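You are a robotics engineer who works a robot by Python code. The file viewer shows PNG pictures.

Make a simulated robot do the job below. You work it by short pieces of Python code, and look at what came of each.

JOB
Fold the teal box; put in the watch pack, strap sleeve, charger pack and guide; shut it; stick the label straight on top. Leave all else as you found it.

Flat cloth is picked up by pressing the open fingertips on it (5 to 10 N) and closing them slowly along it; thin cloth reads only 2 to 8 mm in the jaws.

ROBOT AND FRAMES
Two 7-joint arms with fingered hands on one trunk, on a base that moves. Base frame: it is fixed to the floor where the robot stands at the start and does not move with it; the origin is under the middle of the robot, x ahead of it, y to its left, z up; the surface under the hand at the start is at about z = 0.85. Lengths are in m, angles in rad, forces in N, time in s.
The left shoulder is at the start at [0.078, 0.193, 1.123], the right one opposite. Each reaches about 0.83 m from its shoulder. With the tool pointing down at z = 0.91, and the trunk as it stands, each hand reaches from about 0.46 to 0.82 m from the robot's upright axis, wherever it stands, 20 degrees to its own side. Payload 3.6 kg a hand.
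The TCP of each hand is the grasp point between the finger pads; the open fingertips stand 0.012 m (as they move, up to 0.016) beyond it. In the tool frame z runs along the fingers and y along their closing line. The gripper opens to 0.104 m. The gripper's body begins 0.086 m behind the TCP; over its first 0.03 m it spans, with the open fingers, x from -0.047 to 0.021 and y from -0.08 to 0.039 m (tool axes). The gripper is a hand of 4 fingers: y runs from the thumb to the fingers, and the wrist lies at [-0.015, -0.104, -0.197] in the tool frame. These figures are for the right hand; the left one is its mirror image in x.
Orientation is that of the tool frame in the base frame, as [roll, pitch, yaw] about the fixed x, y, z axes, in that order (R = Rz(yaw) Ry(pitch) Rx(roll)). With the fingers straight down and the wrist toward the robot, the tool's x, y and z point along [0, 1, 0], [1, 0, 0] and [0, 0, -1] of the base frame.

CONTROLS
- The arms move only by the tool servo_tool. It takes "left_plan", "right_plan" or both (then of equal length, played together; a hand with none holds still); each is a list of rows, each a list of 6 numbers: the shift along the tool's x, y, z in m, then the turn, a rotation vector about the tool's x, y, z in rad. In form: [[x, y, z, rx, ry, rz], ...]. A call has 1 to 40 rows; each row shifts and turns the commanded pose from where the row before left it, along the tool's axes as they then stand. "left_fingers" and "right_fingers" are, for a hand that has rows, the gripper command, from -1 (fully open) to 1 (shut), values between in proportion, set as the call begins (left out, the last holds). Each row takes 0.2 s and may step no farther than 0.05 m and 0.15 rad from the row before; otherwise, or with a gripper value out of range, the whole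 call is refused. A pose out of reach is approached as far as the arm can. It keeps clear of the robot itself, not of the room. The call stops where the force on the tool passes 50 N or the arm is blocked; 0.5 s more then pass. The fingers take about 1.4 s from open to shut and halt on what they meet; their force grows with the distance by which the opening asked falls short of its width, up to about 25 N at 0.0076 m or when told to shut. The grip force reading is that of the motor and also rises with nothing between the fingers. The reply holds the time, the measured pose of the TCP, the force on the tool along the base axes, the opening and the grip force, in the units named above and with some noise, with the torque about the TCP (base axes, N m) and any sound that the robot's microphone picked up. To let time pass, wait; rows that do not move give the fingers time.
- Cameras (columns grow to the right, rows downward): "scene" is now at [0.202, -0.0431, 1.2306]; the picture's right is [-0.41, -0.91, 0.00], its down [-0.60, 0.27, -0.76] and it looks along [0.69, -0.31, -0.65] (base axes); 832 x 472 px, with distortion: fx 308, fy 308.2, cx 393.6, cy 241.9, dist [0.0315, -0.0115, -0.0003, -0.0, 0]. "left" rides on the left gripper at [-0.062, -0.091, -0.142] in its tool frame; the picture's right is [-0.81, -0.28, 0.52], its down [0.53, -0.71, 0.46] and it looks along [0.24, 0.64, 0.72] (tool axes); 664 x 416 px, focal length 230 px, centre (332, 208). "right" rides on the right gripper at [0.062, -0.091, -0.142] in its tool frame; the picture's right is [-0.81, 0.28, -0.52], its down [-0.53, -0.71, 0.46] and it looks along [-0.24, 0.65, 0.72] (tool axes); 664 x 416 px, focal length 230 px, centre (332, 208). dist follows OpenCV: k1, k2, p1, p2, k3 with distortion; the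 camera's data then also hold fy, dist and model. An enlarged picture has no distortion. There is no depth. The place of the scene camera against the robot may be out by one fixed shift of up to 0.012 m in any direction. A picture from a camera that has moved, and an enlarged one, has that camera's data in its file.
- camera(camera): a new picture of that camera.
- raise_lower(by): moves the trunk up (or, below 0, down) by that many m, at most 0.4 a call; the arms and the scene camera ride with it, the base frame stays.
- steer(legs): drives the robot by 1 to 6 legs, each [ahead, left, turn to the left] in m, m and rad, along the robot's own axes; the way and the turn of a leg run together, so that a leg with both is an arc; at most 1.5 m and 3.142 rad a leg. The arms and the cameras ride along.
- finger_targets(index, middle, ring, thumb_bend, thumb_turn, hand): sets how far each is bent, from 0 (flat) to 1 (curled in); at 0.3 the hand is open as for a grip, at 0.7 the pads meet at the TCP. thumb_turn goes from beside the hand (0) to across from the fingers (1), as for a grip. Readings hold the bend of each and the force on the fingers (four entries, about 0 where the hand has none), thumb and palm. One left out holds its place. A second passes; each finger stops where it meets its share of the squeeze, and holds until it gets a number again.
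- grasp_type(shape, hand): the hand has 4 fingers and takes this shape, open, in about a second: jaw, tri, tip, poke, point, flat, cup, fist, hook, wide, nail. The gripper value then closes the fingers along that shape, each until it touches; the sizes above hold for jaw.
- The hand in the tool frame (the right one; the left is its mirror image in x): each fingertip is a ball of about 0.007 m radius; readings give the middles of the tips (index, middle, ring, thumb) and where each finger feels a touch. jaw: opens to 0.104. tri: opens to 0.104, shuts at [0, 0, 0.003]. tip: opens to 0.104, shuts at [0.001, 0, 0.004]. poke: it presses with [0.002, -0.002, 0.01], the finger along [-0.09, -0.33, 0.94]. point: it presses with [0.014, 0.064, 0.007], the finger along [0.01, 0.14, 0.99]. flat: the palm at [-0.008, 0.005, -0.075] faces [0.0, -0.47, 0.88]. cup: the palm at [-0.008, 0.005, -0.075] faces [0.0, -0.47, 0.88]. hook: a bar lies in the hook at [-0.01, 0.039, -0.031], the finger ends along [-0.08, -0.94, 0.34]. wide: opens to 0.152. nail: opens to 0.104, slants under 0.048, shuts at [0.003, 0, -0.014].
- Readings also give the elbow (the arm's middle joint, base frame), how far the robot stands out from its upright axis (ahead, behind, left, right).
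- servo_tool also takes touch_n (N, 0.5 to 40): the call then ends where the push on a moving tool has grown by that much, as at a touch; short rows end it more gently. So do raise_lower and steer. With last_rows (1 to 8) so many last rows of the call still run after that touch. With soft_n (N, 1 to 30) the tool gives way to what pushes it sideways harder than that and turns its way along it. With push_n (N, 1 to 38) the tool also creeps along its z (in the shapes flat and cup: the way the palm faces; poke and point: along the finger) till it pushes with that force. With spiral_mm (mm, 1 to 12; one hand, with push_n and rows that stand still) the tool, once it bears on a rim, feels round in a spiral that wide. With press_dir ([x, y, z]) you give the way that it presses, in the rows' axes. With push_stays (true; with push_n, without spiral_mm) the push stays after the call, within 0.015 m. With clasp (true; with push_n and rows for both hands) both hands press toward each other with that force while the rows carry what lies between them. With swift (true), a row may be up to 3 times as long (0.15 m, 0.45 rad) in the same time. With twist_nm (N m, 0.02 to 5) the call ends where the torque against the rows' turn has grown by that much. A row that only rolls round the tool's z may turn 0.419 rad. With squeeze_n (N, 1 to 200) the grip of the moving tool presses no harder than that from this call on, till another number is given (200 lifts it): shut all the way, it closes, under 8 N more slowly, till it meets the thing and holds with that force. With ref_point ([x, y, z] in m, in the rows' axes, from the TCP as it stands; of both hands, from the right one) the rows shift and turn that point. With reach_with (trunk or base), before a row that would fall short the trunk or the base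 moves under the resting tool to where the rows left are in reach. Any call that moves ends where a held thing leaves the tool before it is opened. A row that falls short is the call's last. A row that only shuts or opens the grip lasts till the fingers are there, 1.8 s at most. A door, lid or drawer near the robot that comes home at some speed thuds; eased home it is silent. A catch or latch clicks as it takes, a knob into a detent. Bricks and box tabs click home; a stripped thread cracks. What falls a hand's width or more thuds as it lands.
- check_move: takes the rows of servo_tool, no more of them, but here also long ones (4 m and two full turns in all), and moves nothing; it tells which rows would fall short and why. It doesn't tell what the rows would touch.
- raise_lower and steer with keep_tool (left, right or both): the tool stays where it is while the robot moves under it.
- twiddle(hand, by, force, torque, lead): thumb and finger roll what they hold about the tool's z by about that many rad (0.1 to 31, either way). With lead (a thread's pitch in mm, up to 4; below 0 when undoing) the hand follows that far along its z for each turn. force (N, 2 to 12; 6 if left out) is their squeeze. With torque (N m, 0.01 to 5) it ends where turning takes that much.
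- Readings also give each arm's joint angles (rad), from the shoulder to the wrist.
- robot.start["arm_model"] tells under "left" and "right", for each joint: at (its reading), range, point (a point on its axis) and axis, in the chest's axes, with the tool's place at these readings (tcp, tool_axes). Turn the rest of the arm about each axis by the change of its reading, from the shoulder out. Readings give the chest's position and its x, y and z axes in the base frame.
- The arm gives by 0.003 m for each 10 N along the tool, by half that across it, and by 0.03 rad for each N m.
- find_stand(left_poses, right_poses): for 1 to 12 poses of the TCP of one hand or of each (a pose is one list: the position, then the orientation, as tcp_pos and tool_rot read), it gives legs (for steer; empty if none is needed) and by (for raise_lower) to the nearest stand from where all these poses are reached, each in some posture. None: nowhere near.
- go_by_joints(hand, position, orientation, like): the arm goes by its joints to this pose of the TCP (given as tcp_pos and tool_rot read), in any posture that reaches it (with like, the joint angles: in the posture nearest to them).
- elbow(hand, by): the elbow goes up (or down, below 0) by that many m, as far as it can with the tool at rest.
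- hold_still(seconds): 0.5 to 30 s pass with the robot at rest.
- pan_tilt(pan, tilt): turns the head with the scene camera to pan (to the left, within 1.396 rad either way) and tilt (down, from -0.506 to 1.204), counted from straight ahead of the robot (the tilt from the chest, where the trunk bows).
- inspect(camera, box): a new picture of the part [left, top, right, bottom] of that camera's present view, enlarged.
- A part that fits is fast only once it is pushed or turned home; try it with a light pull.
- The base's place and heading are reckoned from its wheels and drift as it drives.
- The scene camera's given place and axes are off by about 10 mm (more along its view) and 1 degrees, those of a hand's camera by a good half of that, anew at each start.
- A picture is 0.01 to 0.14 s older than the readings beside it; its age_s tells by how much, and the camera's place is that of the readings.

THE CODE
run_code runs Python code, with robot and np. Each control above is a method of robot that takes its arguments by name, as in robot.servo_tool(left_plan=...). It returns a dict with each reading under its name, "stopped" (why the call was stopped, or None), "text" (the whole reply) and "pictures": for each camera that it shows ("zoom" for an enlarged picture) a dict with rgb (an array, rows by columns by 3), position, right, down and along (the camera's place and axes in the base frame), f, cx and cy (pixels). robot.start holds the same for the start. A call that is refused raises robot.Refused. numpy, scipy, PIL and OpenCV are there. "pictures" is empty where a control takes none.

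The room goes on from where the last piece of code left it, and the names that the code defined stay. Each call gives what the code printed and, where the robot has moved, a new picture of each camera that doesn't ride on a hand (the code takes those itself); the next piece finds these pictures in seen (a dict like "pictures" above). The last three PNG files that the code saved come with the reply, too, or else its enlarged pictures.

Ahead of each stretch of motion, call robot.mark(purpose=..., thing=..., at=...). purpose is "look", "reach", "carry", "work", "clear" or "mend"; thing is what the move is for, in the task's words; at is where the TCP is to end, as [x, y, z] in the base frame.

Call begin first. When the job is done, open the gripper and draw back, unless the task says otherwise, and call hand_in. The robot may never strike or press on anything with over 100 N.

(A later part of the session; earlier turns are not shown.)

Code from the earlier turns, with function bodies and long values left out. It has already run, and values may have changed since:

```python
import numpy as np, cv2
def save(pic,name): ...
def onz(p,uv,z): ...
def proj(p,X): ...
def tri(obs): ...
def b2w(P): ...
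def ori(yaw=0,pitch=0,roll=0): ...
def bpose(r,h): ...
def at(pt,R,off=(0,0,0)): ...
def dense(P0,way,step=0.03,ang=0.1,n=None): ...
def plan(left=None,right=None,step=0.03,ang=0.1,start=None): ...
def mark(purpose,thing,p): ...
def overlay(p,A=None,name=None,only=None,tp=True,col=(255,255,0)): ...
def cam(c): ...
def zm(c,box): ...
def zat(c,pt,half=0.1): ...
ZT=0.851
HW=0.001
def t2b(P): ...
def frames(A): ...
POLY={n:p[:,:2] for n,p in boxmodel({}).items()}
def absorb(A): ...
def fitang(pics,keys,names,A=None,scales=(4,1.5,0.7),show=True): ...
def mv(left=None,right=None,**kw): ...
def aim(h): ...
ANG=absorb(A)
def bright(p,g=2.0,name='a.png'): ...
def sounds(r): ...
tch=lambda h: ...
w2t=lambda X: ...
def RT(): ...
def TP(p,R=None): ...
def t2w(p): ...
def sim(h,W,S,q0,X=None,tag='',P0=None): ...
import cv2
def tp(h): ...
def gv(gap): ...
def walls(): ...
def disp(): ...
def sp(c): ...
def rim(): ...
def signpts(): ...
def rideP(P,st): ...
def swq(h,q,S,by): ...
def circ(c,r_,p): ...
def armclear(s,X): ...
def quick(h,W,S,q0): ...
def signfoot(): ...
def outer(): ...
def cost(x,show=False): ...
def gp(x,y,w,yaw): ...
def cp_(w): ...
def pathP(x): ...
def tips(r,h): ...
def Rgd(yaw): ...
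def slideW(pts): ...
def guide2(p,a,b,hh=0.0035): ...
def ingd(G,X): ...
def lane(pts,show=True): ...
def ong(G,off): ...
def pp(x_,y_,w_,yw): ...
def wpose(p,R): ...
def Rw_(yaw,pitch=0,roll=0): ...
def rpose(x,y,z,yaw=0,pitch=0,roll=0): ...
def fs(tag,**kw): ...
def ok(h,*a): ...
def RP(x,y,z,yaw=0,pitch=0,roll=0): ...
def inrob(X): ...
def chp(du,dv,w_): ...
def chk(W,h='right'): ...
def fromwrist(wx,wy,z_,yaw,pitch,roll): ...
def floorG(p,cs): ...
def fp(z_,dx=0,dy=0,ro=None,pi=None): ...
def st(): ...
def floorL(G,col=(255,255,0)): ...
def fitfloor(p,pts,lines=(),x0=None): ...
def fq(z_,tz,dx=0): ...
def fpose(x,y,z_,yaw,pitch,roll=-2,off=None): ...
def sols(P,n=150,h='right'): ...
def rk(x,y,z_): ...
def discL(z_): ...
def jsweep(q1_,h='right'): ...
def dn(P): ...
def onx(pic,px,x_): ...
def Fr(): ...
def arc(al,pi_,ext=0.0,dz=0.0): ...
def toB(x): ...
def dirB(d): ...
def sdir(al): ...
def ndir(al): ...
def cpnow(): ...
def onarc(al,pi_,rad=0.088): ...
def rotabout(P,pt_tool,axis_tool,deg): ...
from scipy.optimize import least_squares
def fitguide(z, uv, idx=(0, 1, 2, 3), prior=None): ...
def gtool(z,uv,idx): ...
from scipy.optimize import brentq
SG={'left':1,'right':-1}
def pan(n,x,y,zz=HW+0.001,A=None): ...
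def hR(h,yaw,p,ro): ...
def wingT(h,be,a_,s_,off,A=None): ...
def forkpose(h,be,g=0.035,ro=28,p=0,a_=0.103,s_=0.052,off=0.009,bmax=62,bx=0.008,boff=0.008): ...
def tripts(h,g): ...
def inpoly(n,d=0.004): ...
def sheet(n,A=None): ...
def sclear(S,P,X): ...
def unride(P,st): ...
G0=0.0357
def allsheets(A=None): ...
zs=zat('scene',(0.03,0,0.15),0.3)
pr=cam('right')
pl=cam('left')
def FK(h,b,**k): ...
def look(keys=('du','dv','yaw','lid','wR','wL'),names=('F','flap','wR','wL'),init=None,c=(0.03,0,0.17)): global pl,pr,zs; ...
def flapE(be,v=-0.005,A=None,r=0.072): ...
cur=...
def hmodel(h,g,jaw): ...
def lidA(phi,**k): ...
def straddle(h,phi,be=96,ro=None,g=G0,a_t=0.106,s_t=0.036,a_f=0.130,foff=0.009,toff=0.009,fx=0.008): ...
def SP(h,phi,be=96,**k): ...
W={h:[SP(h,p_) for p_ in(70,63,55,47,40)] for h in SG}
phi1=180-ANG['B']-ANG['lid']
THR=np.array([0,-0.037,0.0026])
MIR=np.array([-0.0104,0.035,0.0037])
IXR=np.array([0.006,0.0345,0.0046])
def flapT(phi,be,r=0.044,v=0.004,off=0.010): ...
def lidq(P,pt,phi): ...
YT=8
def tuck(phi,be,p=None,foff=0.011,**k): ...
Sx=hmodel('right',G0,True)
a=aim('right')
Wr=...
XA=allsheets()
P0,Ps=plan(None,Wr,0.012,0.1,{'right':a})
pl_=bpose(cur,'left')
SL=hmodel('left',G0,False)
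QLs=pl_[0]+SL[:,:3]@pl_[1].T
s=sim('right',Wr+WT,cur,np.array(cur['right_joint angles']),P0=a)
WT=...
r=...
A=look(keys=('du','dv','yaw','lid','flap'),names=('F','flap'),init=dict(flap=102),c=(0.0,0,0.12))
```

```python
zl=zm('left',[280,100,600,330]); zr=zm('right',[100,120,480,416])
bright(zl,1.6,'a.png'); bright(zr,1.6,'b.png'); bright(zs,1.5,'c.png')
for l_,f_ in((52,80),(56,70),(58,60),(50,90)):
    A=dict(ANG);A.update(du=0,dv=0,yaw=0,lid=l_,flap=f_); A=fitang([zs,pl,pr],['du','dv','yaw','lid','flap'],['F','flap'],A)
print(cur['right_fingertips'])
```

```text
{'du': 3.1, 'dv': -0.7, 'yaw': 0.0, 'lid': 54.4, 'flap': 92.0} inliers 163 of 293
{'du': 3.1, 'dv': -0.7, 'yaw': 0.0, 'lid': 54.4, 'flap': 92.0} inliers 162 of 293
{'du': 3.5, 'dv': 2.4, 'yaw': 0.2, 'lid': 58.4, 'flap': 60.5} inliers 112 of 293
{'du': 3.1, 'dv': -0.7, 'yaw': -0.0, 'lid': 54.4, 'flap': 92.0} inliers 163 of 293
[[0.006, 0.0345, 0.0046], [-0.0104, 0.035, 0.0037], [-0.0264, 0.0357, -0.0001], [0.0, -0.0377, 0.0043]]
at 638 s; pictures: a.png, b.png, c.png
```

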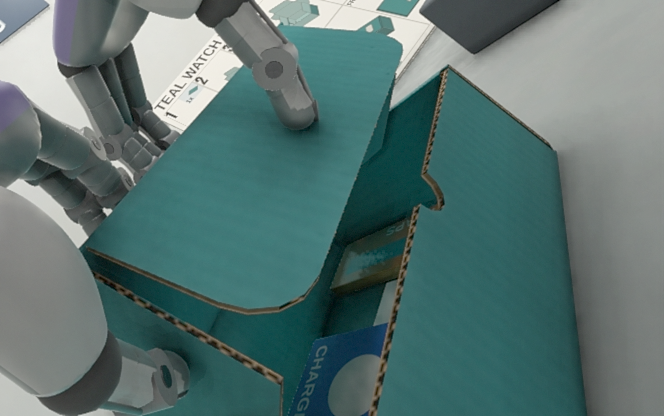

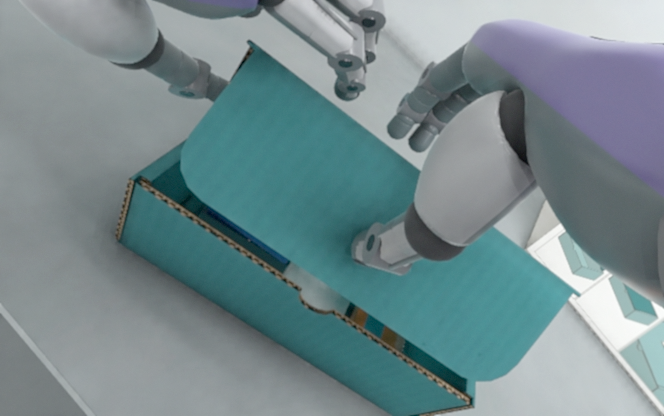

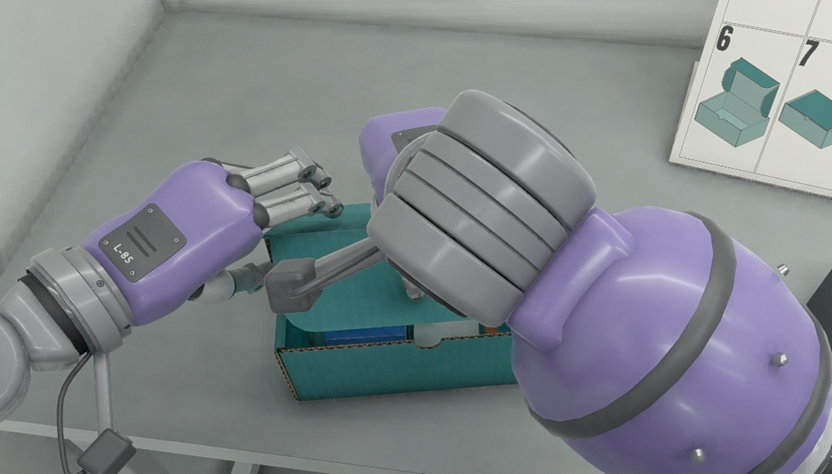

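```python
A=absorb(A); ANG.update(A); phi1=180-ANG['B']-ANG['lid']
p,R=bpose(cur,'right'); Tf=np.linalg.inv(frames(ANG)['flap']); print('thumb on flap',np.round((Tf@np.r_[p+R@np.array(cur['right_fingertips'][3]),1])[:3]-[0.304,0,HW+0.001],4))
a=aim('right'); print('aim thumb on flap',np.round((Tf@np.r_[a[0]+a[1]@THR,1])[:3]-[0.304,0,HW+0.001],4))
WT=[tuck(phi1,104,15,off=0.008,r=0.041)[0],tuck(phi1,114,None,off=0.008,r=0.041,foff=0.010)[0]]
print([np.round(P[0],4) for P in WT],tuck(phi1,114,None,off=0.008,r=0.041,foff=0.010)[1])
mark('work','teal box: front flap of the lid',WT[-1][0])
r=mv(right=WT,step=0.004,ang=0.05,touch_n=6); print(tch('left'),tch('right'),cur['left_finger forces'])
A=look(keys=('du','dv','yaw','lid','flap'),names=('F','flap'),init=dict(flap=102),c=(0.0,0,0.12)); print('phi',180-A['B']-A['lid'],'tip',flapE(A['flap'],A={**A,'du':0,'dv':0,'yaw':0}))
bright(zm('left',[280,100,600,330]),1.6,'c.png')
```

```text
thumb on flap [ 0.0427  0.0046 -0.0058]
aim thumb on flap [ 0.0405  0.0045 -0.0061]
[array([-0.0272,  0.0089,  0.1474]), array([-0.0197,  0.009 ,  0.1401])] 8.738338939673772
right tcp(b) [-0.0211  0.0086  0.1411] F(b) [-3.1 -1.8  3.4] gap 0.0574 ff [0.1, 0.0, 0.0, 0.0, 4.0, 0.0] elbow(b) [-0.276 -0.245  0.181] q [0.801, 0.209, -0.836, 2.007, 0.012, -1.621, 0.77]
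[None, None, None, [-0.0039, -0.0316, 0.0063]] [None, None, None, [-0.0013, -0.0316, 0.0058]] [0.0, 0.0, 0.0, 0.0, 2.1, 0.1]
{'du': 4.8, 'dv': 1.1, 'yaw': 1.4, 'lid': 55.2, 'flap': 104.5} inliers 214 of 293
phi 36.719455469449805 tip [-0.0676 -0.005   0.1019]
at 640 s; pictures: scene, a.png, b.png, c.png
```

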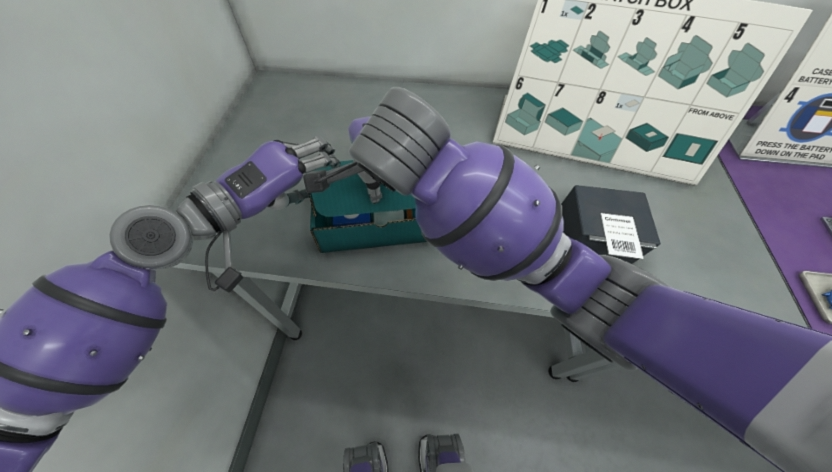

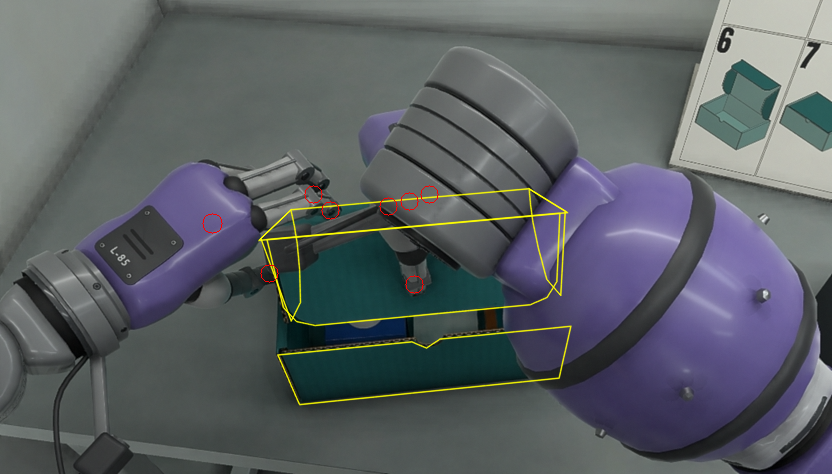

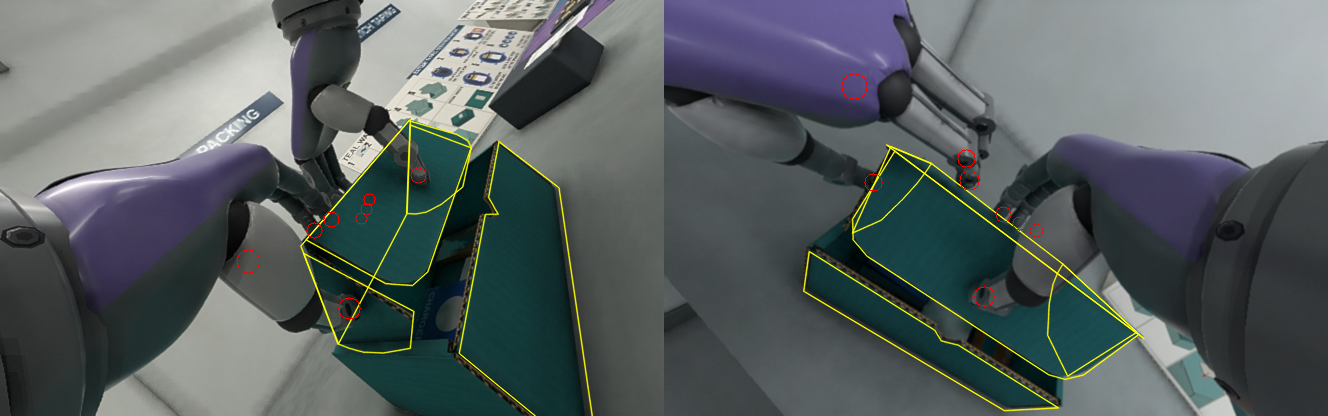

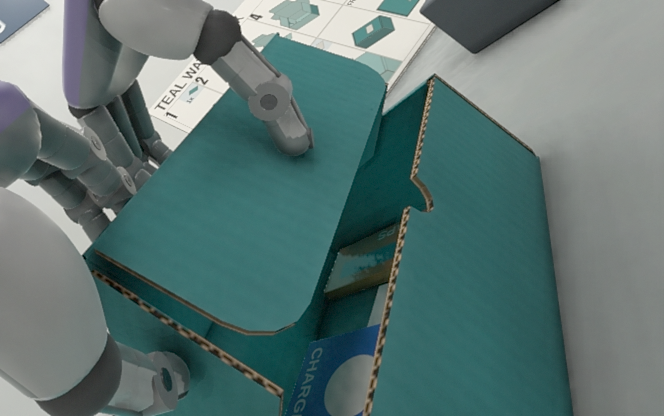

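```python
A=absorb(A); ANG.update(A); phi1=180-ANG['B']-ANG['lid']
TT=[tuck(ph,be,None,off=0.005,r=0.040,foff=0.005) for ph,be in((35,108),(31,110),(27,110),(24.5,108))]; WT=[t[0] for t in TT]
print([(np.round(t[0][0],4),round(t[1],1)) for t in TT],aim('right')[0],[sclear(Sx,P,walls()) for P in WT])
a=aim('left'); WL=[(a[0]+[0,0.008,0.003],a[1]),(a[0]+[0,0.022,0.012],a[1])]
mark('work','teal box: lid',WT[-1][0])
r=mv(left=WL,right=WT,step=0.004,ang=0.05,touch_n=8); print(tch('left'),tch('right'))
A=look(keys=('du','dv','yaw','lid','flap'),names=('F','flap'),init=dict(flap=106,lid=lidA(25)['lid']),c=(0.0,0,0.10)); print('phi',180-A['B']-A['lid'],'tip',flapE(A['flap'],A={**A,'du':0,'dv':0,'yaw':0}))
bright(zm('left',[280,100,600,330]),1.6,'c.png'); sounds(cur)
```

```text
[(array([-0.0222,  0.0091,  0.1335]), 4.7), (array([-0.0243,  0.009 ,  0.1256]), 8.3), (array([-0.0273,  0.009 ,  0.1183]), 12.2), (array([-0.0303,  0.0089,  0.114 ]), 15.0)] [-0.0239  0.0083  0.1395] [(np.float64(0.0415), 24), (np.float64(0.0315), 24), (np.float64(0.0217), 24), (np.float64(0.0153), 24)]
left tcp(b) [-0.0219  0.1107  0.1567] F(b) [-0.6  1.3  0.4] gap 0.0562 ff [0.1, 0.0, 0.0, 0.1, 0.0, 0.0] elbow(b) [-0.419  0.393  0.196] q [0.309, 0.735, -0.295, 1.962, 1.677, -0.473, -1.239]
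right tcp(b) [-0.0308  0.0102  0.1171] F(b) [-1.9 -2.3  6.6] gap 0.0562 ff [2.7, 5.4, 0.0, 0.1, 4.3, 0.1] elbow(b) [-0.314 -0.261  0.168] q [0.717, 0.283, -0.913, 2.035, -0.119, -1.456, 0.846]
None [[0.0066, 0.0325, 0.0076], [-0.0069, 0.0358, 0.0121], None, [-0.0005, -0.0299, 0.0049]]
{'du': -0.5, 'dv': 2.0, 'yaw': -0.4, 'lid': 66.8, 'flap': 105.7} inliers 105 of 293
phi 25.04432716765291 tip [-0.0676 -0.005   0.0715]
[]
at 642 s; pictures: scene, a.png, b.png, c.png
```

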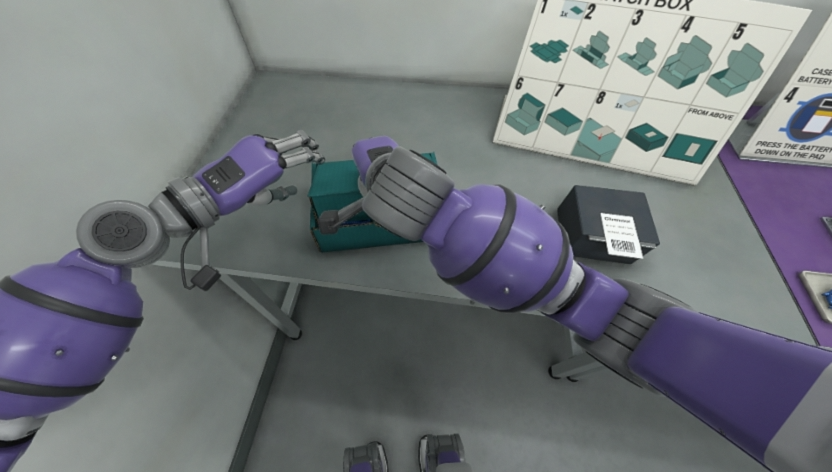

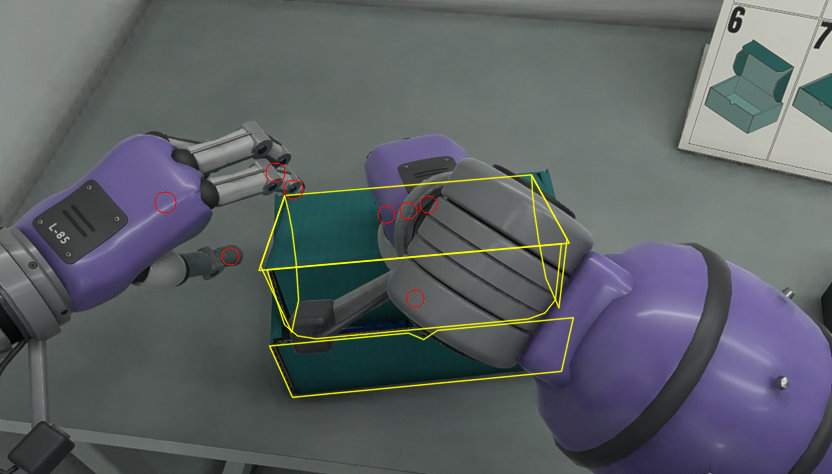

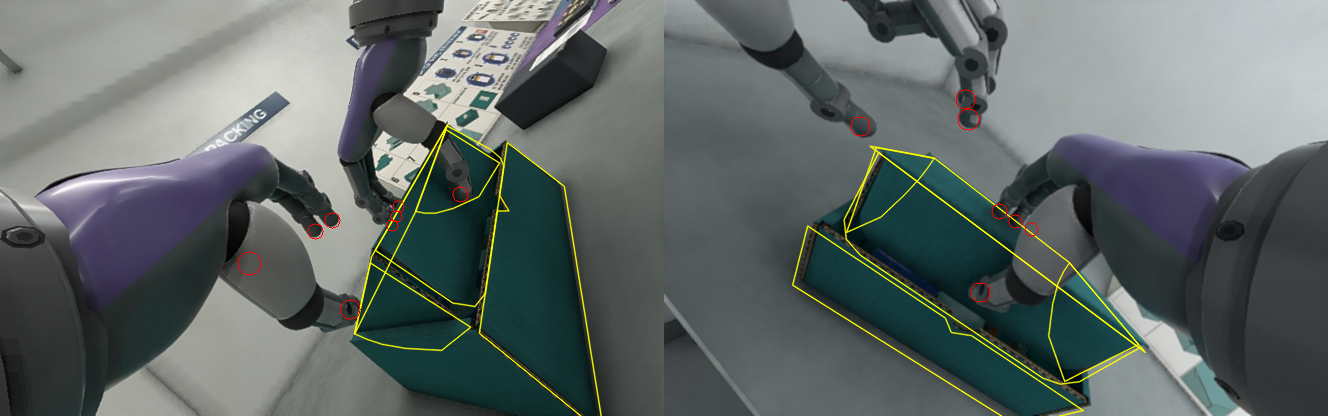

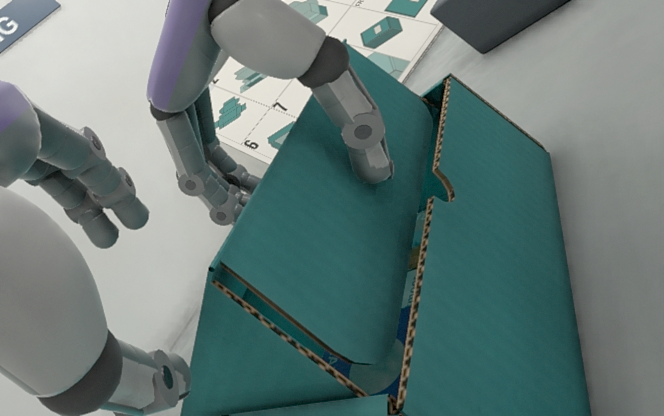

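```python
zl=zm('left',[330,100,620,400]); zr=zm('right',[110,130,490,416])
for l_,f_,du in((62,108,0),(64,112,3),(66,112,2),(63,115,5),(65,108,4)):
    A=dict(ANG);A.update(du=du,dv=0,yaw=0,lid=l_,flap=f_); A=fitang([zs,zl,zr],['du','dv','yaw','lid','flap'],['F','flap'],A); print(180-A['B']-A['lid'],flapE(A['flap'],A={**A,'du':0,'dv':0,'yaw':0}))
overlay(zl,A,'a.png',only=['F','flap']); overlay(zr,A,'b.png',only=['F','flap']); bright(zr,1.7,'c.png')
```

```text
{'du': -0.5, 'dv': -0.8, 'yaw': -0.4, 'lid': 62.1, 'flap': 109.8} inliers 99 of 293
29.773806630875228 [-0.0627 -0.005   0.0825]
{'du': -0.6, 'dv': 0.5, 'yaw': -0.4, 'lid': 63.2, 'flap': 112.1} inliers 108 of 293
28.690473145361302 [-0.0599 -0.005   0.0795]
{'du': -0.6, 'dv': 0.5, 'yaw': -0.4, 'lid': 63.2, 'flap': 112.1} inliers 108 of 293
28.690392048695962 [-0.0599 -0.005   0.0795]
{'du': -0.6, 'dv': 1.9, 'yaw': -0.4, 'lid': 61.9, 'flap': 109.6} inliers 105 of 293
29.962360270994438 [-0.0629 -0.005   0.083 ]
{'du': -0.6, 'dv': 0.5, 'yaw': -0.4, 'lid': 63.2, 'flap': 112.1} inliers 108 of 293
28.69067247000536 [-0.0599 -0.005   0.0795]
at 642 s; pictures: a.png, b.png, c.png
```

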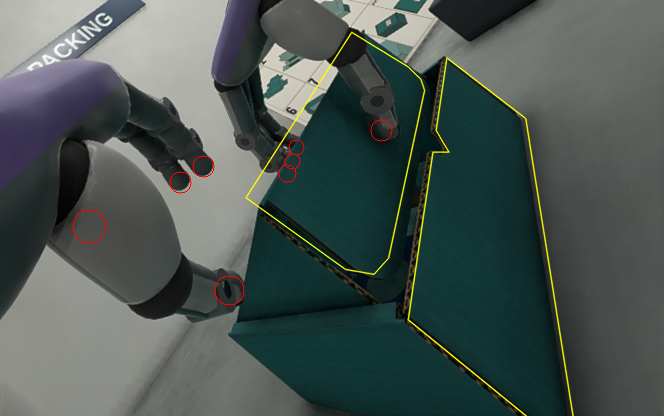

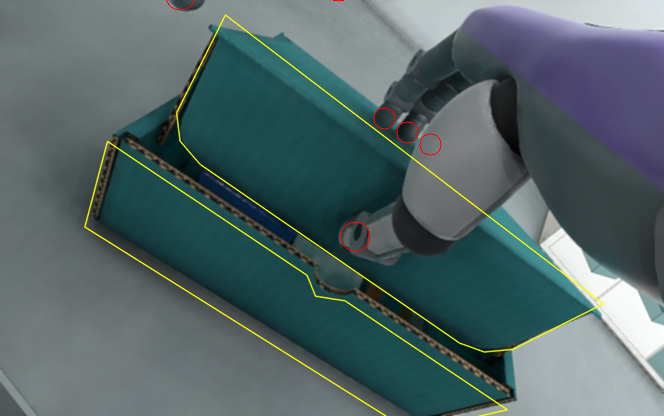

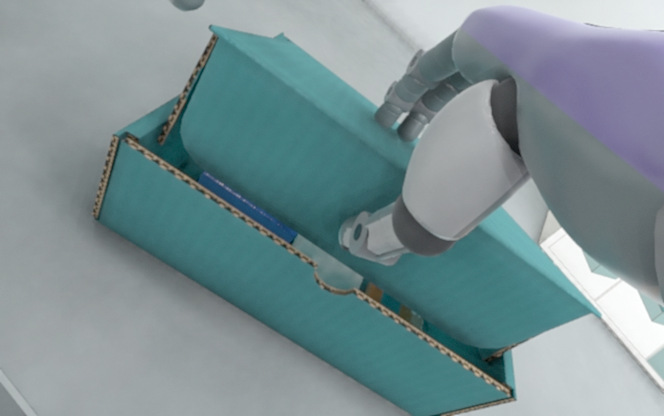

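```python
def pfit(obs,keys,A):
    v0=np.array([A.get(k,0.) for k in keys],float)
    def res(v):
        B={**A,**dict(zip(keys,v))}; out=[]
        for p,n,xy,uv in obs:
            if np.ndim(xy)==1: out+=list(proj(p,b2w(pan(n,*xy,HW,B)))[0]-uv)
            else:
                q=proj(p,b2w(np.array([pan(n,*x,HW,B) for x in xy]))); d=q[1]-q[0]; d/=np.linalg.norm(d); e=np.array(uv)-q[0]; out.append(d[0]*e[1]-d[1]*e[0])
        return np.array(out)
    s=least_squares(res,v0); print({k:round(float(a),1) for k,a in zip(keys,s.x)},np.round(s.fun,0)); return {**A,**dict(zip(keys,map(float,s.x)))}
print(POLY['F'])
fx=POLY['F'][:,0].min(); fy=POLY['F'][:,1].max(); TE=[(0.376,-0.08),(0.376,0.08)]
obs=[(zr,'flap',(0.304,0.104),(214,29)),(zr,'flap',(0.304,-0.104),(598,316)),(zr,'F',(fx,fy),(124,139)),(zr,'F',(fx,-fy),(511,393)),(zr,'F',(-0.0765,fy),(100,217)),
 (zl,'flap',(0.304,0.103),(265,203)),(zl,'F',(fx,fy),(406,319)),(zl,'F',(fx,-fy),(444,59)),(zl,'F',(-0.0765,-fy),(528,121)),
 (zr,'flap',TE,(205,173)),(zr,'flap',TE,(300,236)),(zr,'flap',TE,(420,318)),(zl,'flap',TE,(403,255)),(zl,'flap',TE,(414,195))]
A=dict(ANG);A.update(du=0,dv=0,yaw=0,lid=66,flap=108); A=pfit(obs,['du','dv','yaw','lid','flap'],A); print(180-A['B']-A['lid'],flapE(A['flap'],A={**A,'du':0,'dv':0,'yaw':0}))
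overlay(zl,A,'a.png',only=['F','flap']); overlay(zr,A,'b.png',only=['F','flap'])
```

```text
[[-0.0765 -0.115 ]
 [-0.155  -0.115 ]
 [-0.155  -0.011 ]
 [-0.1445  0.    ]
 [-0.155   0.011 ]
 [-0.155   0.115 ]
 [-0.0765  0.115 ]]
{'du': 3.5, 'dv': -1.8, 'yaw': -0.4, 'lid': 66.9, 'flap': 111.4} [ 4.  3. -6. -1. -4. -0. -2.  9. -5.  6. -4.  4. -6. -4. -2.  1. -9. -2.  1.  2.  2. -3. -3.]
25.013814469088516 [-0.0605 -0.005   0.0706]
at 642 s; pictures: a.png, b.png
```

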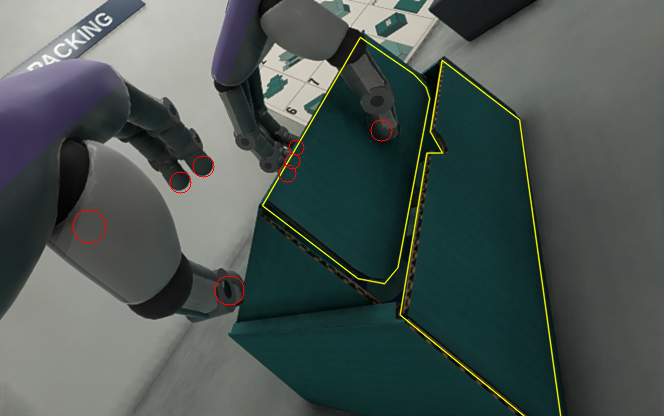

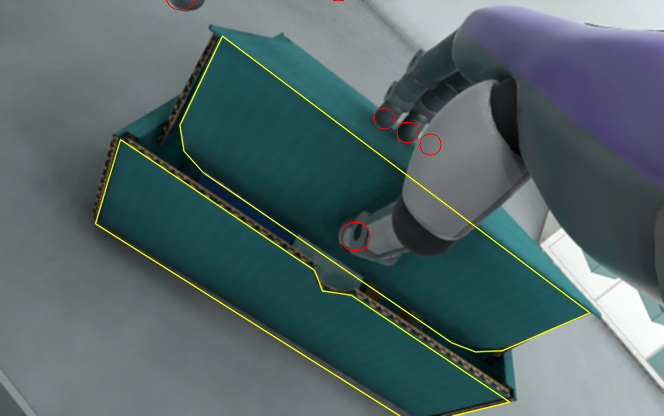

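```python
A=absorb(A); ANG.update(A); phi1=180-ANG['B']-ANG['lid']
a=aim('right'); print('aim mid',np.round(lidq(a,MIR,phi1),4),'meas',np.round(lidq(bpose(cur,'right'),np.array(cur['right_fingertips'][1]),phi1),4))
def lidP(phi,a_,p=15,off=0.007,v=0.0): return at(pan('lid',0.155+a_,v,HW+0.001-off,lidA(phi)),ori(YT,p),MIR)
v0=lidq(a,MIR,phi1)[1]
W=[lidP(ph,a_,v=v0,off=0.0065) for ph,a_ in((22.5,0.096),(19.5,0.108),(15,0.12),(9,0.125),(4,0.125))]
print([sclear(Sx[24:32],P,walls()) for P in W])
mark('work','teal box: lid',W[-1][0])
r=mv(right=W,step=0.005,ang=0.05,touch_n=10); print(tch('right')); sounds(cur)
zl=zm('left',[330,100,620,400]); zr=zm('right',[110,130,490,416]); bright(zl,1.7,'a.png'); bright(zr,1.7,'b.png')
```

```text
aim mid [ 0.0876  0.0056 -0.005 ] meas [ 0.0873  0.0061 -0.0086]
[(np.float64(0.0151), 0), (np.float64(0.0193), 0), (np.float64(0.0266), 0), (np.float64(0.03), 0), (np.float64(0.031), 0)]
right tcp(b) [-0.0803  0.0113  0.0904] F(b) [ 0.2 -0.   3. ] gap 0.0549 ff [0.1, 2.6, 0.0, 0.0, 0.0, 0.1] elbow(b) [-0.346 -0.273  0.152] q [0.614, 0.318, -0.986, 2.121, -0.216, -1.484, 0.904]
[None, [-0.0081, 0.0333, 0.0118], None, None]
[]
at 646 s; pictures: scene, a.png, b.png
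```

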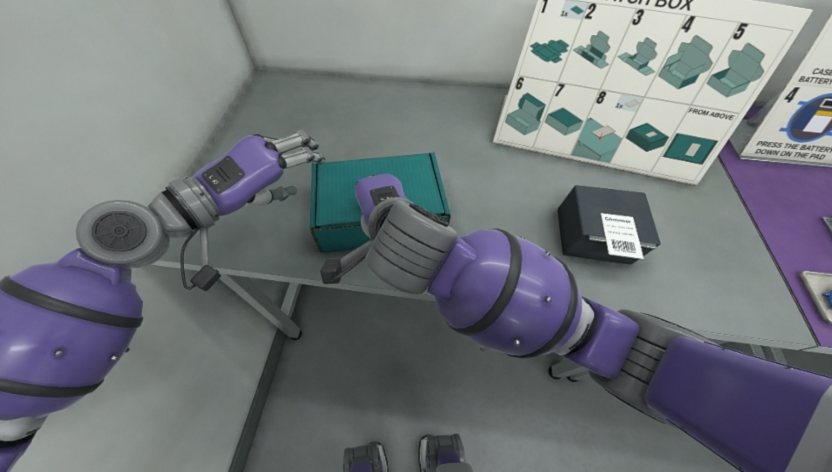

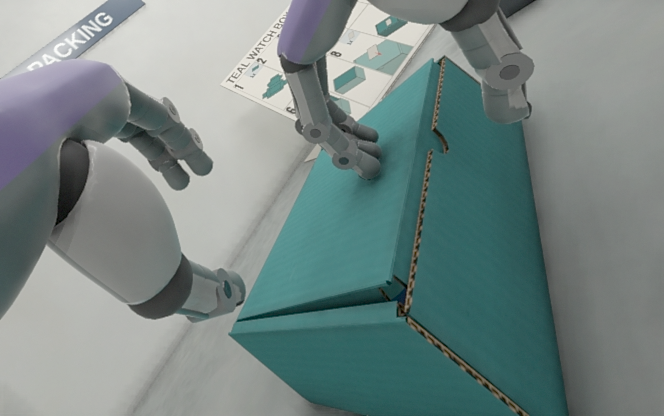

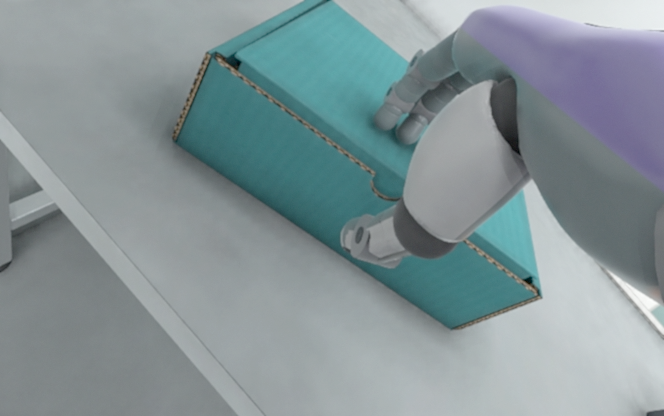

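```python
a=aim('right'); P=(a[0]+[0,0,-0.0125],a[1])
mark('work','teal box: lid',P[0])
r=mv(right=[P],step=0.0025,touch_n=9,hold=2); print(tch('right'),cur.get('right_mean force')); sounds(cur)
p,R=bpose(cur,'right'); print('contact',np.round(p+R@np.array(tch('right')[1]),4))
zl=zm('left',[330,100,620,400]); zr=zm('right',[110,130,490,416]); bright(zl,1.7,'a.png'); bright(zr,1.7,'b.png')
```

```text
right tcp(b) [-0.0812  0.0123  0.0793] F(b) [-0.9 -0.8  6.7] gap 0.0545 ff [0.0, 6.6, 0.1, 0.0, 0.1, 0.0] elbow(b) [-0.352 -0.271  0.154] q [0.597, 0.321, -0.997, 2.096, -0.244, -1.445, 0.92]
[None, [-0.011, 0.0327, 0.0114], None, None] [-0.78, -0.55, 6.19]
[]
contact [-0.0454  0.0062  0.0768]
at 647 s; pictures: scene, a.png, b.png
```

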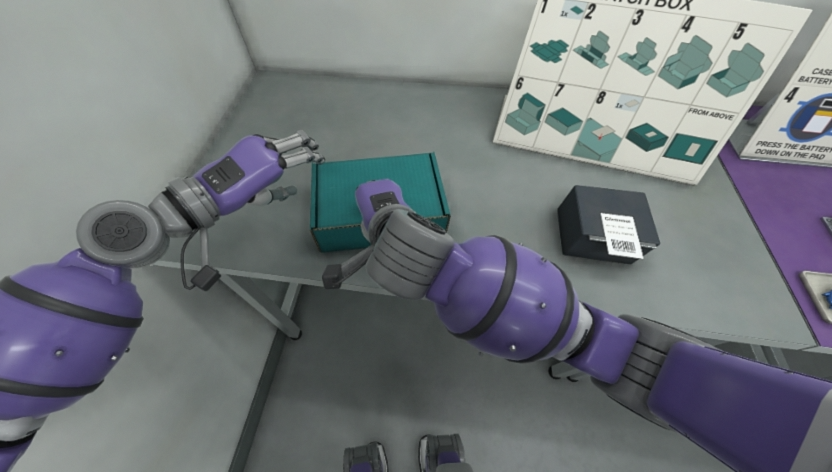

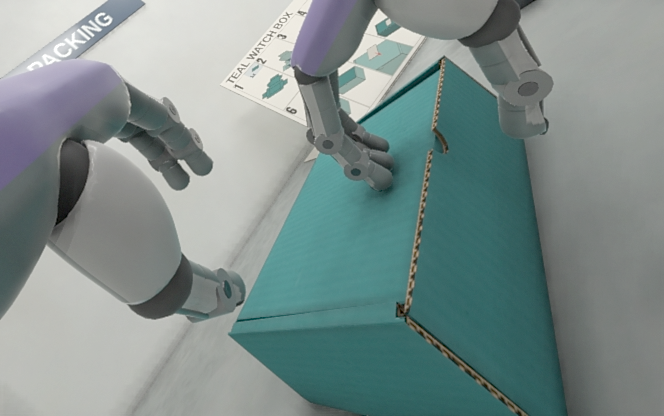

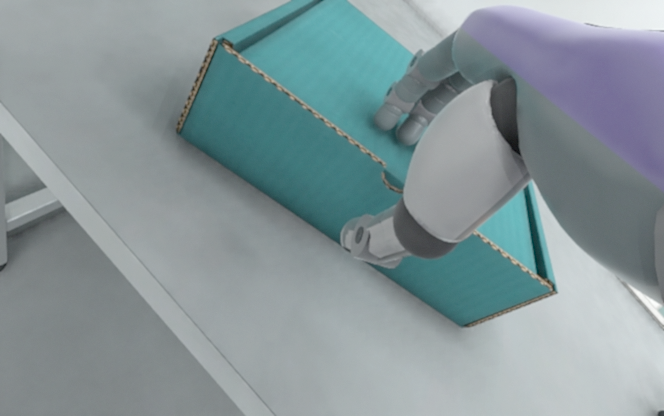

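```python
a=aim('right'); W=[(a[0]+[0,0,0.012],a[1]),(a[0]+[-0.01,-0.03,0.05],ori(8,25))]
mark('clear','teal box: lid',W[-1][0])
r=mv(right=W,step=0.012,ang=0.1); sounds(cur)
zl=zm('left',[330,100,620,400]); bright(zl,1.7,'a.png')
save(zm('scene',[570,85,735,190]),'b.png'); zlab=zm('scene',[550,175,690,275]); save(zlab,'c.png')
```

```text
right tcp(b) [-0.0892 -0.0177  0.1269] F(b) [ 0.3 -0.   0.5] gap 0.0551 ff [0.0, 0.0, 0.0, 0.0, 0.0, 0.0] elbow(b) [-0.362 -0.308  0.157] q [0.552, 0.443, -0.99, 2.299, -0.356, -1.424, 0.948]
[]
at 649 s; pictures: scene, a.png, b.png, c.png
```

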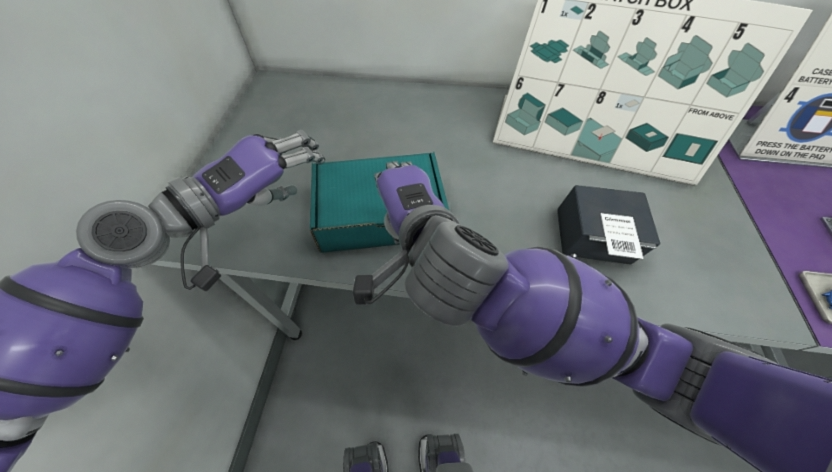

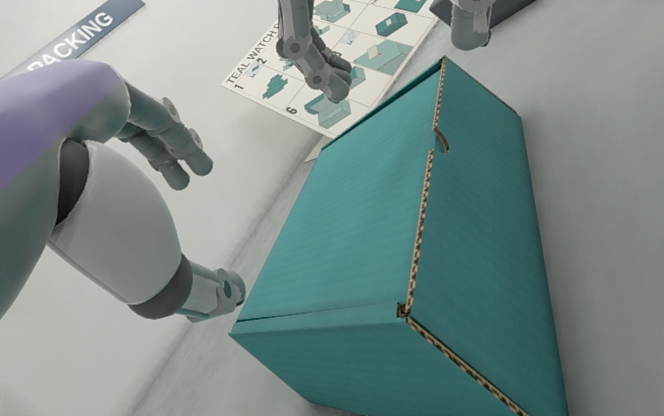

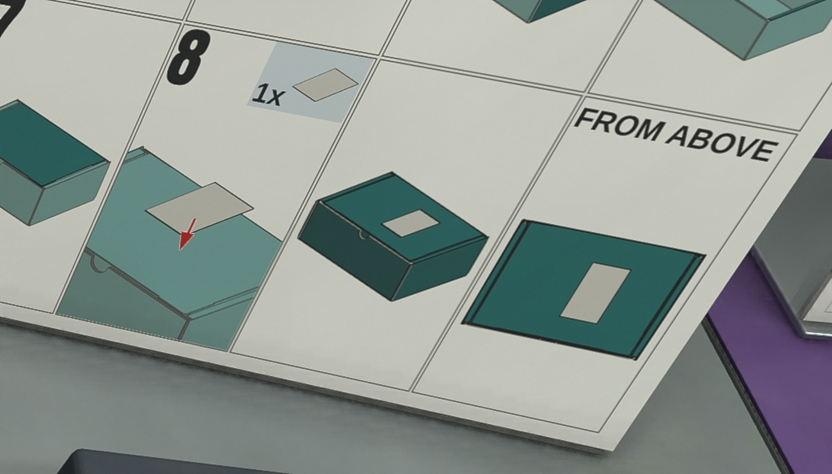

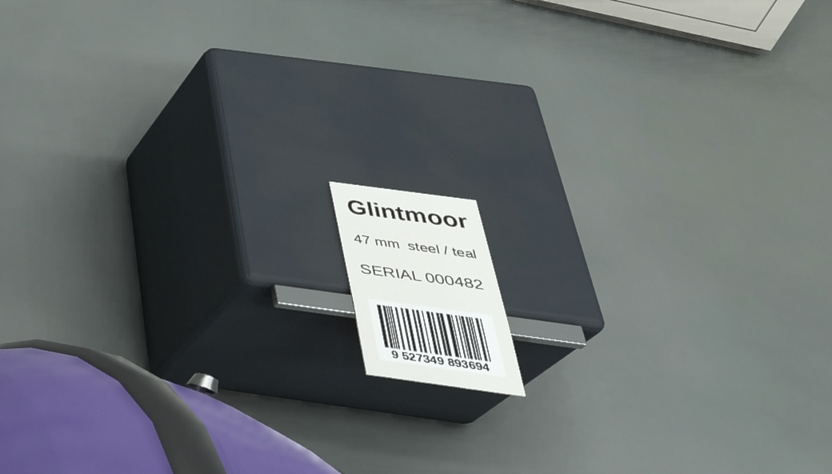

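```python
Hm=cv2.getPerspectiveTransform(np.float32([(524,220),(705,254),(635,359),(462,324)]),np.float32([(.0775,.119),(.0775,-.119),(-.0775,-.119),(-.0775,.119)]))
LS=cv2.perspectiveTransform(np.float32([[(593,263),(630,270),(597,324),(561,317)]]),Hm)[0]; print(np.round(LS,4),LS.mean(0))
uvL=[(329.5,181.5),(476,199.5),(525.5,396),(366,374.5)]
for w_ in(0.078,0.081):
    Lc=np.array([w2t(onz(zlab,uv,ZT+w_)) for uv in uvL]); print(np.round(Lc,4),np.linalg.norm(Lc-np.roll(Lc,-1,0),axis=1))
LB=np.array([t2b(x) for x in Lc])
for p_ in(60,70,80):
    Pk=TP((-0.092,-0.477,0.079),ori(-2,p_)); Pl=at((0.04,-0.02,0.079),ori(0,min(p_,60)),(0.006,0,0.07))
    W=[(np.array([-0.16,-0.12,0.14]),ori(-3,45)),TP((-0.16,-0.47,0.10),ori(-2,p_)),Pk,TP((-0.15,-0.47,0.12),ori(-2,p_)),(Pl[0]+[-0.03,-0.03,0.03],Pl[1]),Pl]
    s=sim('right',W[:3],cur,np.array(cur['right_joint angles']),P0=bpose(cur,'right'),tag=str(p_)); s=sim('right',W[3:],cur,s[-1][0],P0=Pk); print(chk(W))
```

```text
[[ 0.0387  0.0047]
 [ 0.0388 -0.0443]
 [-0.0407 -0.0464]
 [-0.0409  0.0023]] [-0.001  -0.0209]
[[-0.0206 -0.4491  0.078 ]
 [-0.0219 -0.4988  0.078 ]
 [-0.102  -0.4954  0.078 ]
 [-0.1007 -0.4456  0.078 ]] [0.0497 0.0802 0.0498 0.0802]
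[[-0.023  -0.447   0.081 ]
 [-0.0244 -0.4963  0.081 ]
 [-0.1039 -0.493   0.081 ]
 [-0.1026 -0.4436  0.081 ]] [0.0493 0.0796 0.0495 0.0796]
60 err 0.0 elbow tv [-0.66  -0.473] minw 0.16 wrist tv max -0.201 q4 [1.97 2.46] q6 [-1.69 -1.32] clear [0.396 0.256 0.103] 
   qend [-0.1   1.26 -0.91  1.97 -1.4  -1.5   2.41] elbow [-0.374 -0.652  0.316]
 err 0.0 elbow tv [-0.663 -0.437] minw 0.143 wrist tv max -0.161 q4 [1.83 2.26] q6 [-1.7  -1.07] clear [0.381 0.188 0.036] 
   qend [ 0.45  0.38 -1.05  1.83 -1.33 -1.07  1.61] elbow [-0.326 -0.437  0.143]
every row is in reach
70 err 0.0 elbow tv [-0.649 -0.473] minw 0.16 wrist tv max -0.201 q4 [1.81 2.46] q6 [-1.77 -1.32] clear [0.396 0.256 0.103] 
   qend [-0.06  1.14 -0.93  1.81 -1.56 -1.6   2.47] elbow [-0.383 -0.638  0.284]
 err 0.0 elbow tv [-0.655 -0.437] minw 0.143 wrist tv max -0.161 q4 [1.83 2.18] q6 [-1.76 -1.07] clear [0.382 0.188 0.036] 
   qend [ 0.45  0.38 -1.05  1.83 -1.33 -1.07  1.61] elbow [-0.327 -0.437  0.143]
every row is in reach
80 err 0.0 elbow tv [-0.635 -0.473] minw 0.16 wrist tv max -0.201 q4 [1.63 2.46] q6 [-1.84 -1.31] clear [0.396 0.256 0.103] 
   qend [ 0.    1.03 -0.95  1.63 -1.7  -1.7   2.54] elbow [-0.387 -0.62   0.253]
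 err 0.0 elbow tv [-0.642 -0.437] minw 0.143 wrist tv max -0.161 q4 [1.72 2.12] q6 [-1.84 -1.07] clear [0.381 0.188 0.036] 
   qend [ 0.45  0.38 -1.05  1.83 -1.33 -1.07  1.61] elbow [-0.326 -0.437  0.143]
every row is in reach
at 649 s; pictures: scene
```

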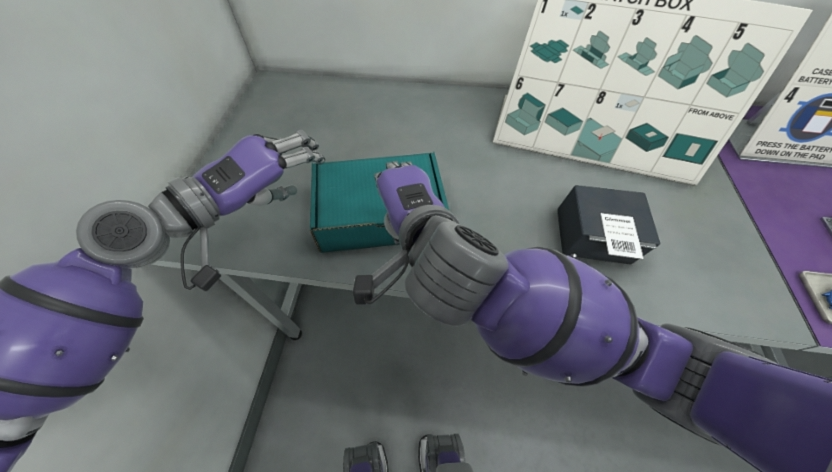

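```python
Lc=np.array([w2t(onz(zlab,uv,ZT+0.078)) for uv in uvL])
def pickpose(Lc,p=70,d=0.013,back=0,up=0):
    n=(Lc[2]+Lc[3])/2; f=(Lc[0]+Lc[1])/2; e=(f-n)/np.linalg.norm(f-n); yw=np.degrees(np.arctan2(e[1],e[0]))
    return at(t2b(n+e*(d-back)+[0,0,up]),RT()@ori(yw,p),(0.004,0,0.0035))
Pre=pickpose(Lc,back=0.055,up=0.004)
W=[(np.array([-0.145,-0.13,0.145]),ori(-2,42)),(Pre[0]+[-0.012,0.05,0.025],RT()@ori(0,64)),Pre]
s=sim('right',W,cur,np.array(cur['right_joint angles']),P0=aim('right')); XD=np.vstack([disp(),walls()]); print(armclear(s,XD).min(),[sclear(hmodel('right',0.024,True),P,XD) for P in dense(aim('right'),W)])
print(chk(W))
```

```text
err 0.0001 elbow tv [-0.65  -0.476] minw 0.162 wrist tv max -0.204 q4 [1.88 2.5 ] q6 [-1.71 -1.29] clear [0.396 0.254 0.101] 
   qend [-0.2   1.14 -0.92  1.88 -1.65 -1.71  2.42] elbow [-0.404 -0.643  0.288]
0.1607627389994746 [(np.float64(0.0496), 8), (np.float64(0.0564), 16), (np.float64(0.065), 16), (np.float64(0.0747), 0), (np.float64(0.0859), 0), (np.float64(0.0962), 0), (np.float64(0.1117), 0), (np.float64(0.1151), 16), (np.float64(0.0973), 16), (np.float64(0.0841), 16), (np.float64(0.0727), 16), (np.float64(0.0641), 16), (np.float64(0.0644), 16), (np.float64(0.0483), 0), (np.float64(0.0323), 0)]
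every row is in reach
at 649 s; pictures: scene
```

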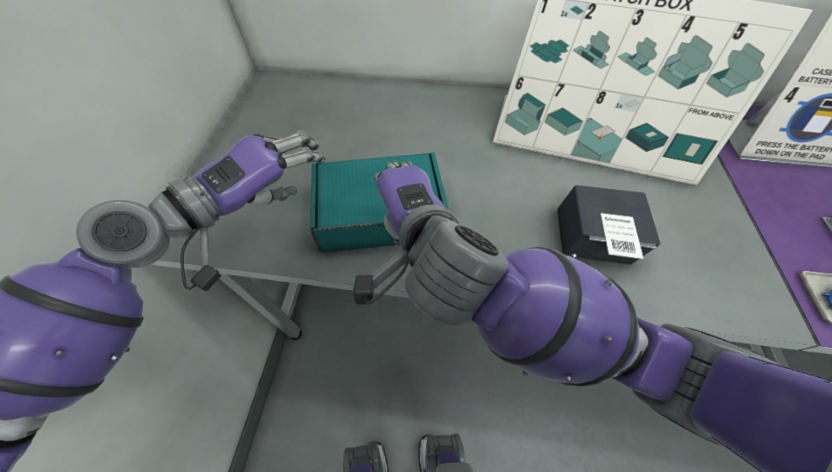

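```python
W=[(np.array([-0.12,-0.14,0.13]),ori(-4,46)),(Pre[0]+[-0.005,0.05,0.018],RT()@ori(-1,64)),Pre]
s=sim('right',W,cur,np.array(cur['right_joint angles']),P0=aim('right')); print(min(sclear(hmodel('right',0.036,True),P,XD) for P in dense(aim('right'),W)))
mark('reach','label',Pre[0])
r=mv(right=W,step=0.035,ang=0.11,right_fingers=gv(0.034)); print(tp('right'),cur['right_fingertips'])
pr=cam('right'); zr=zat('right',t2b((-0.085,-0.471,0.078)),0.07); zlab=zm('scene',[550,175,690,275]); bright(zr,1.4,'a.png'); save(zlab,'b.png'); save(zat('left',t2b((-0.085,-0.471,0.078)),0.13),'c.png')
print(proj(zr,np.array([t2w(x) for x in Lc])))
```

```text
err 0.0 elbow tv [-0.645 -0.477] minw 0.162 wrist tv max -0.204 q4 [1.88 2.38] q6 [-1.69 -1.23] clear [0.397 0.249 0.096] 
   qend [-0.22  1.13 -0.9   1.88 -1.65 -1.69  2.42] elbow [-0.407 -0.643  0.288]
(np.float64(0.0378), 0)
right tcp(b) [-0.2274 -0.3675  0.0852] F(b) [ 0.3 -0.  -0.1] gap 0.0348 ff [0.0, 0.1, 0.0, 0.1, 0.1, 0.1] elbow(b) [-0.518 -0.472  0.288] q [-0.215, 1.14, -0.915, 1.895, -1.653, -1.71, 2.416]
(array([-0.1476, -0.4739,  0.0852]), np.float64(-2.3), 'elbow', array([-0.404, -0.646,  0.288])) [[0.0054, 0.0236, 0.0046], [-0.0109, 0.0242, 0.004], [-0.0271, 0.0248, 0.0001], [-0.0001, -0.025, 0.0029]]
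[[187.1561 167.46  ]
 [347.8055 258.0346]
 [458.6744 270.5481]
 [248.3068 148.7626]]
at 652 s; pictures: scene, a.png, b.png, c.png
```

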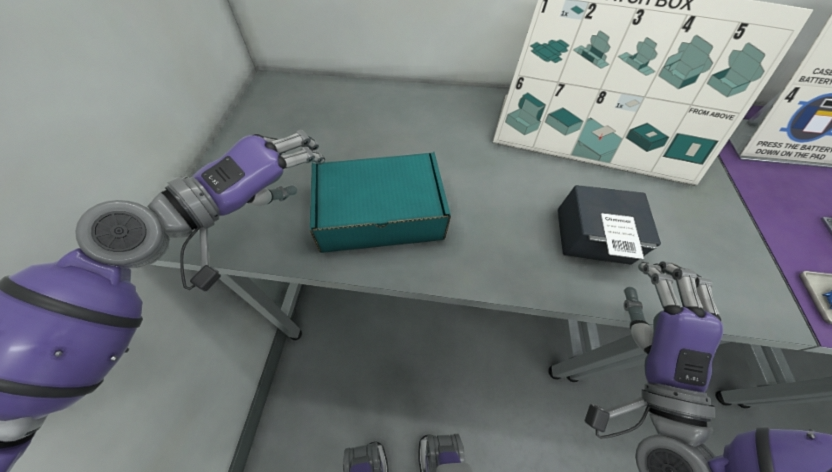

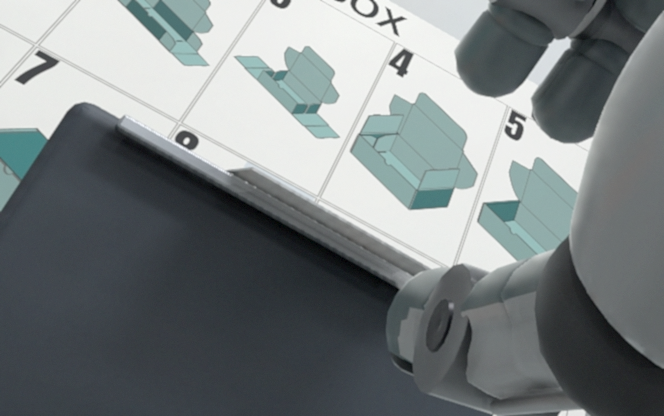

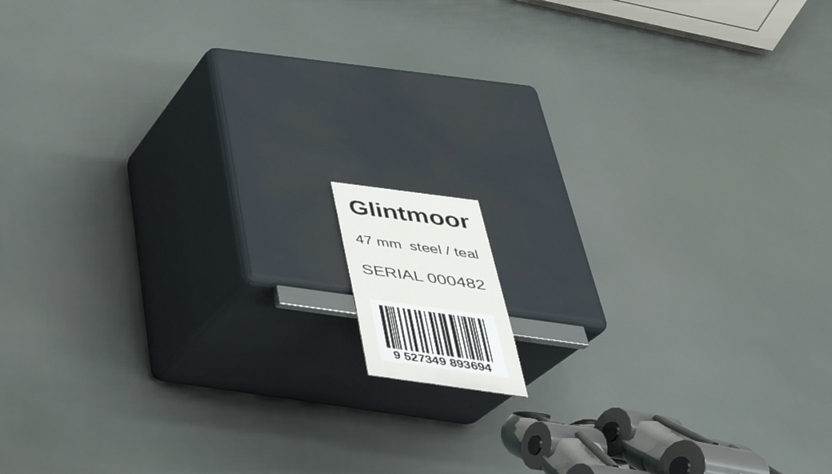

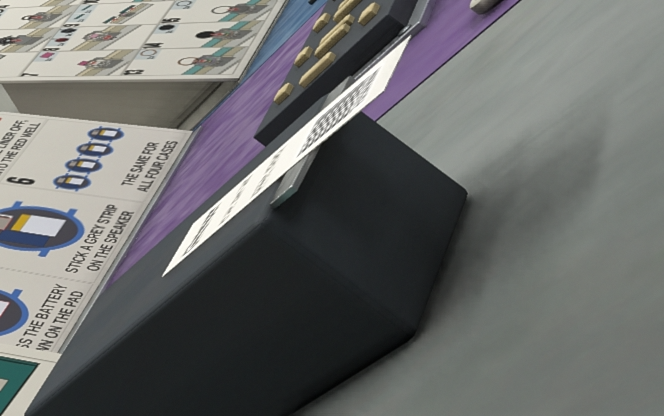

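```python
zl=zat('left',t2b((-0.085,-0.471,0.078)),0.13)
for obs in ([(zlab,(368,375)),(zr,(247,167))],[(zlab,(368,375)),(zl,(384,90))],[(zlab,(368,375)),(zr,(247,167)),(zl,(384,90))]):
    X,e=tri(obs); print(np.round(w2t(X),4),np.round(e,4))
print('tips in right cam',np.round(proj(zr,tips(cur,'right'))),'in scene',np.round(proj(zlab,tips(cur,'right'))))
zs2=zm('scene',[590,215,720,330]); overlay(zs2,name='a.png',only=['none']); overlay(zr,name='b.png',only=['none'])
```

```text
[-0.0989 -0.4476  0.0752] [0.0001 0.0001]
[-0.0997 -0.4481  0.0743] [0.0012 0.0012]
[-0.0999 -0.4474  0.0748] [0.0011 0.0003 0.0013]
tips in right cam [[485.  70.]
 [560. 112.]
 [643. 146.]
 [432. 330.]] in scene [[526. 439.]
 [586. 448.]
 [652. 464.]
 [462. 553.]]
at 652 s; pictures: a.png, b.png
```

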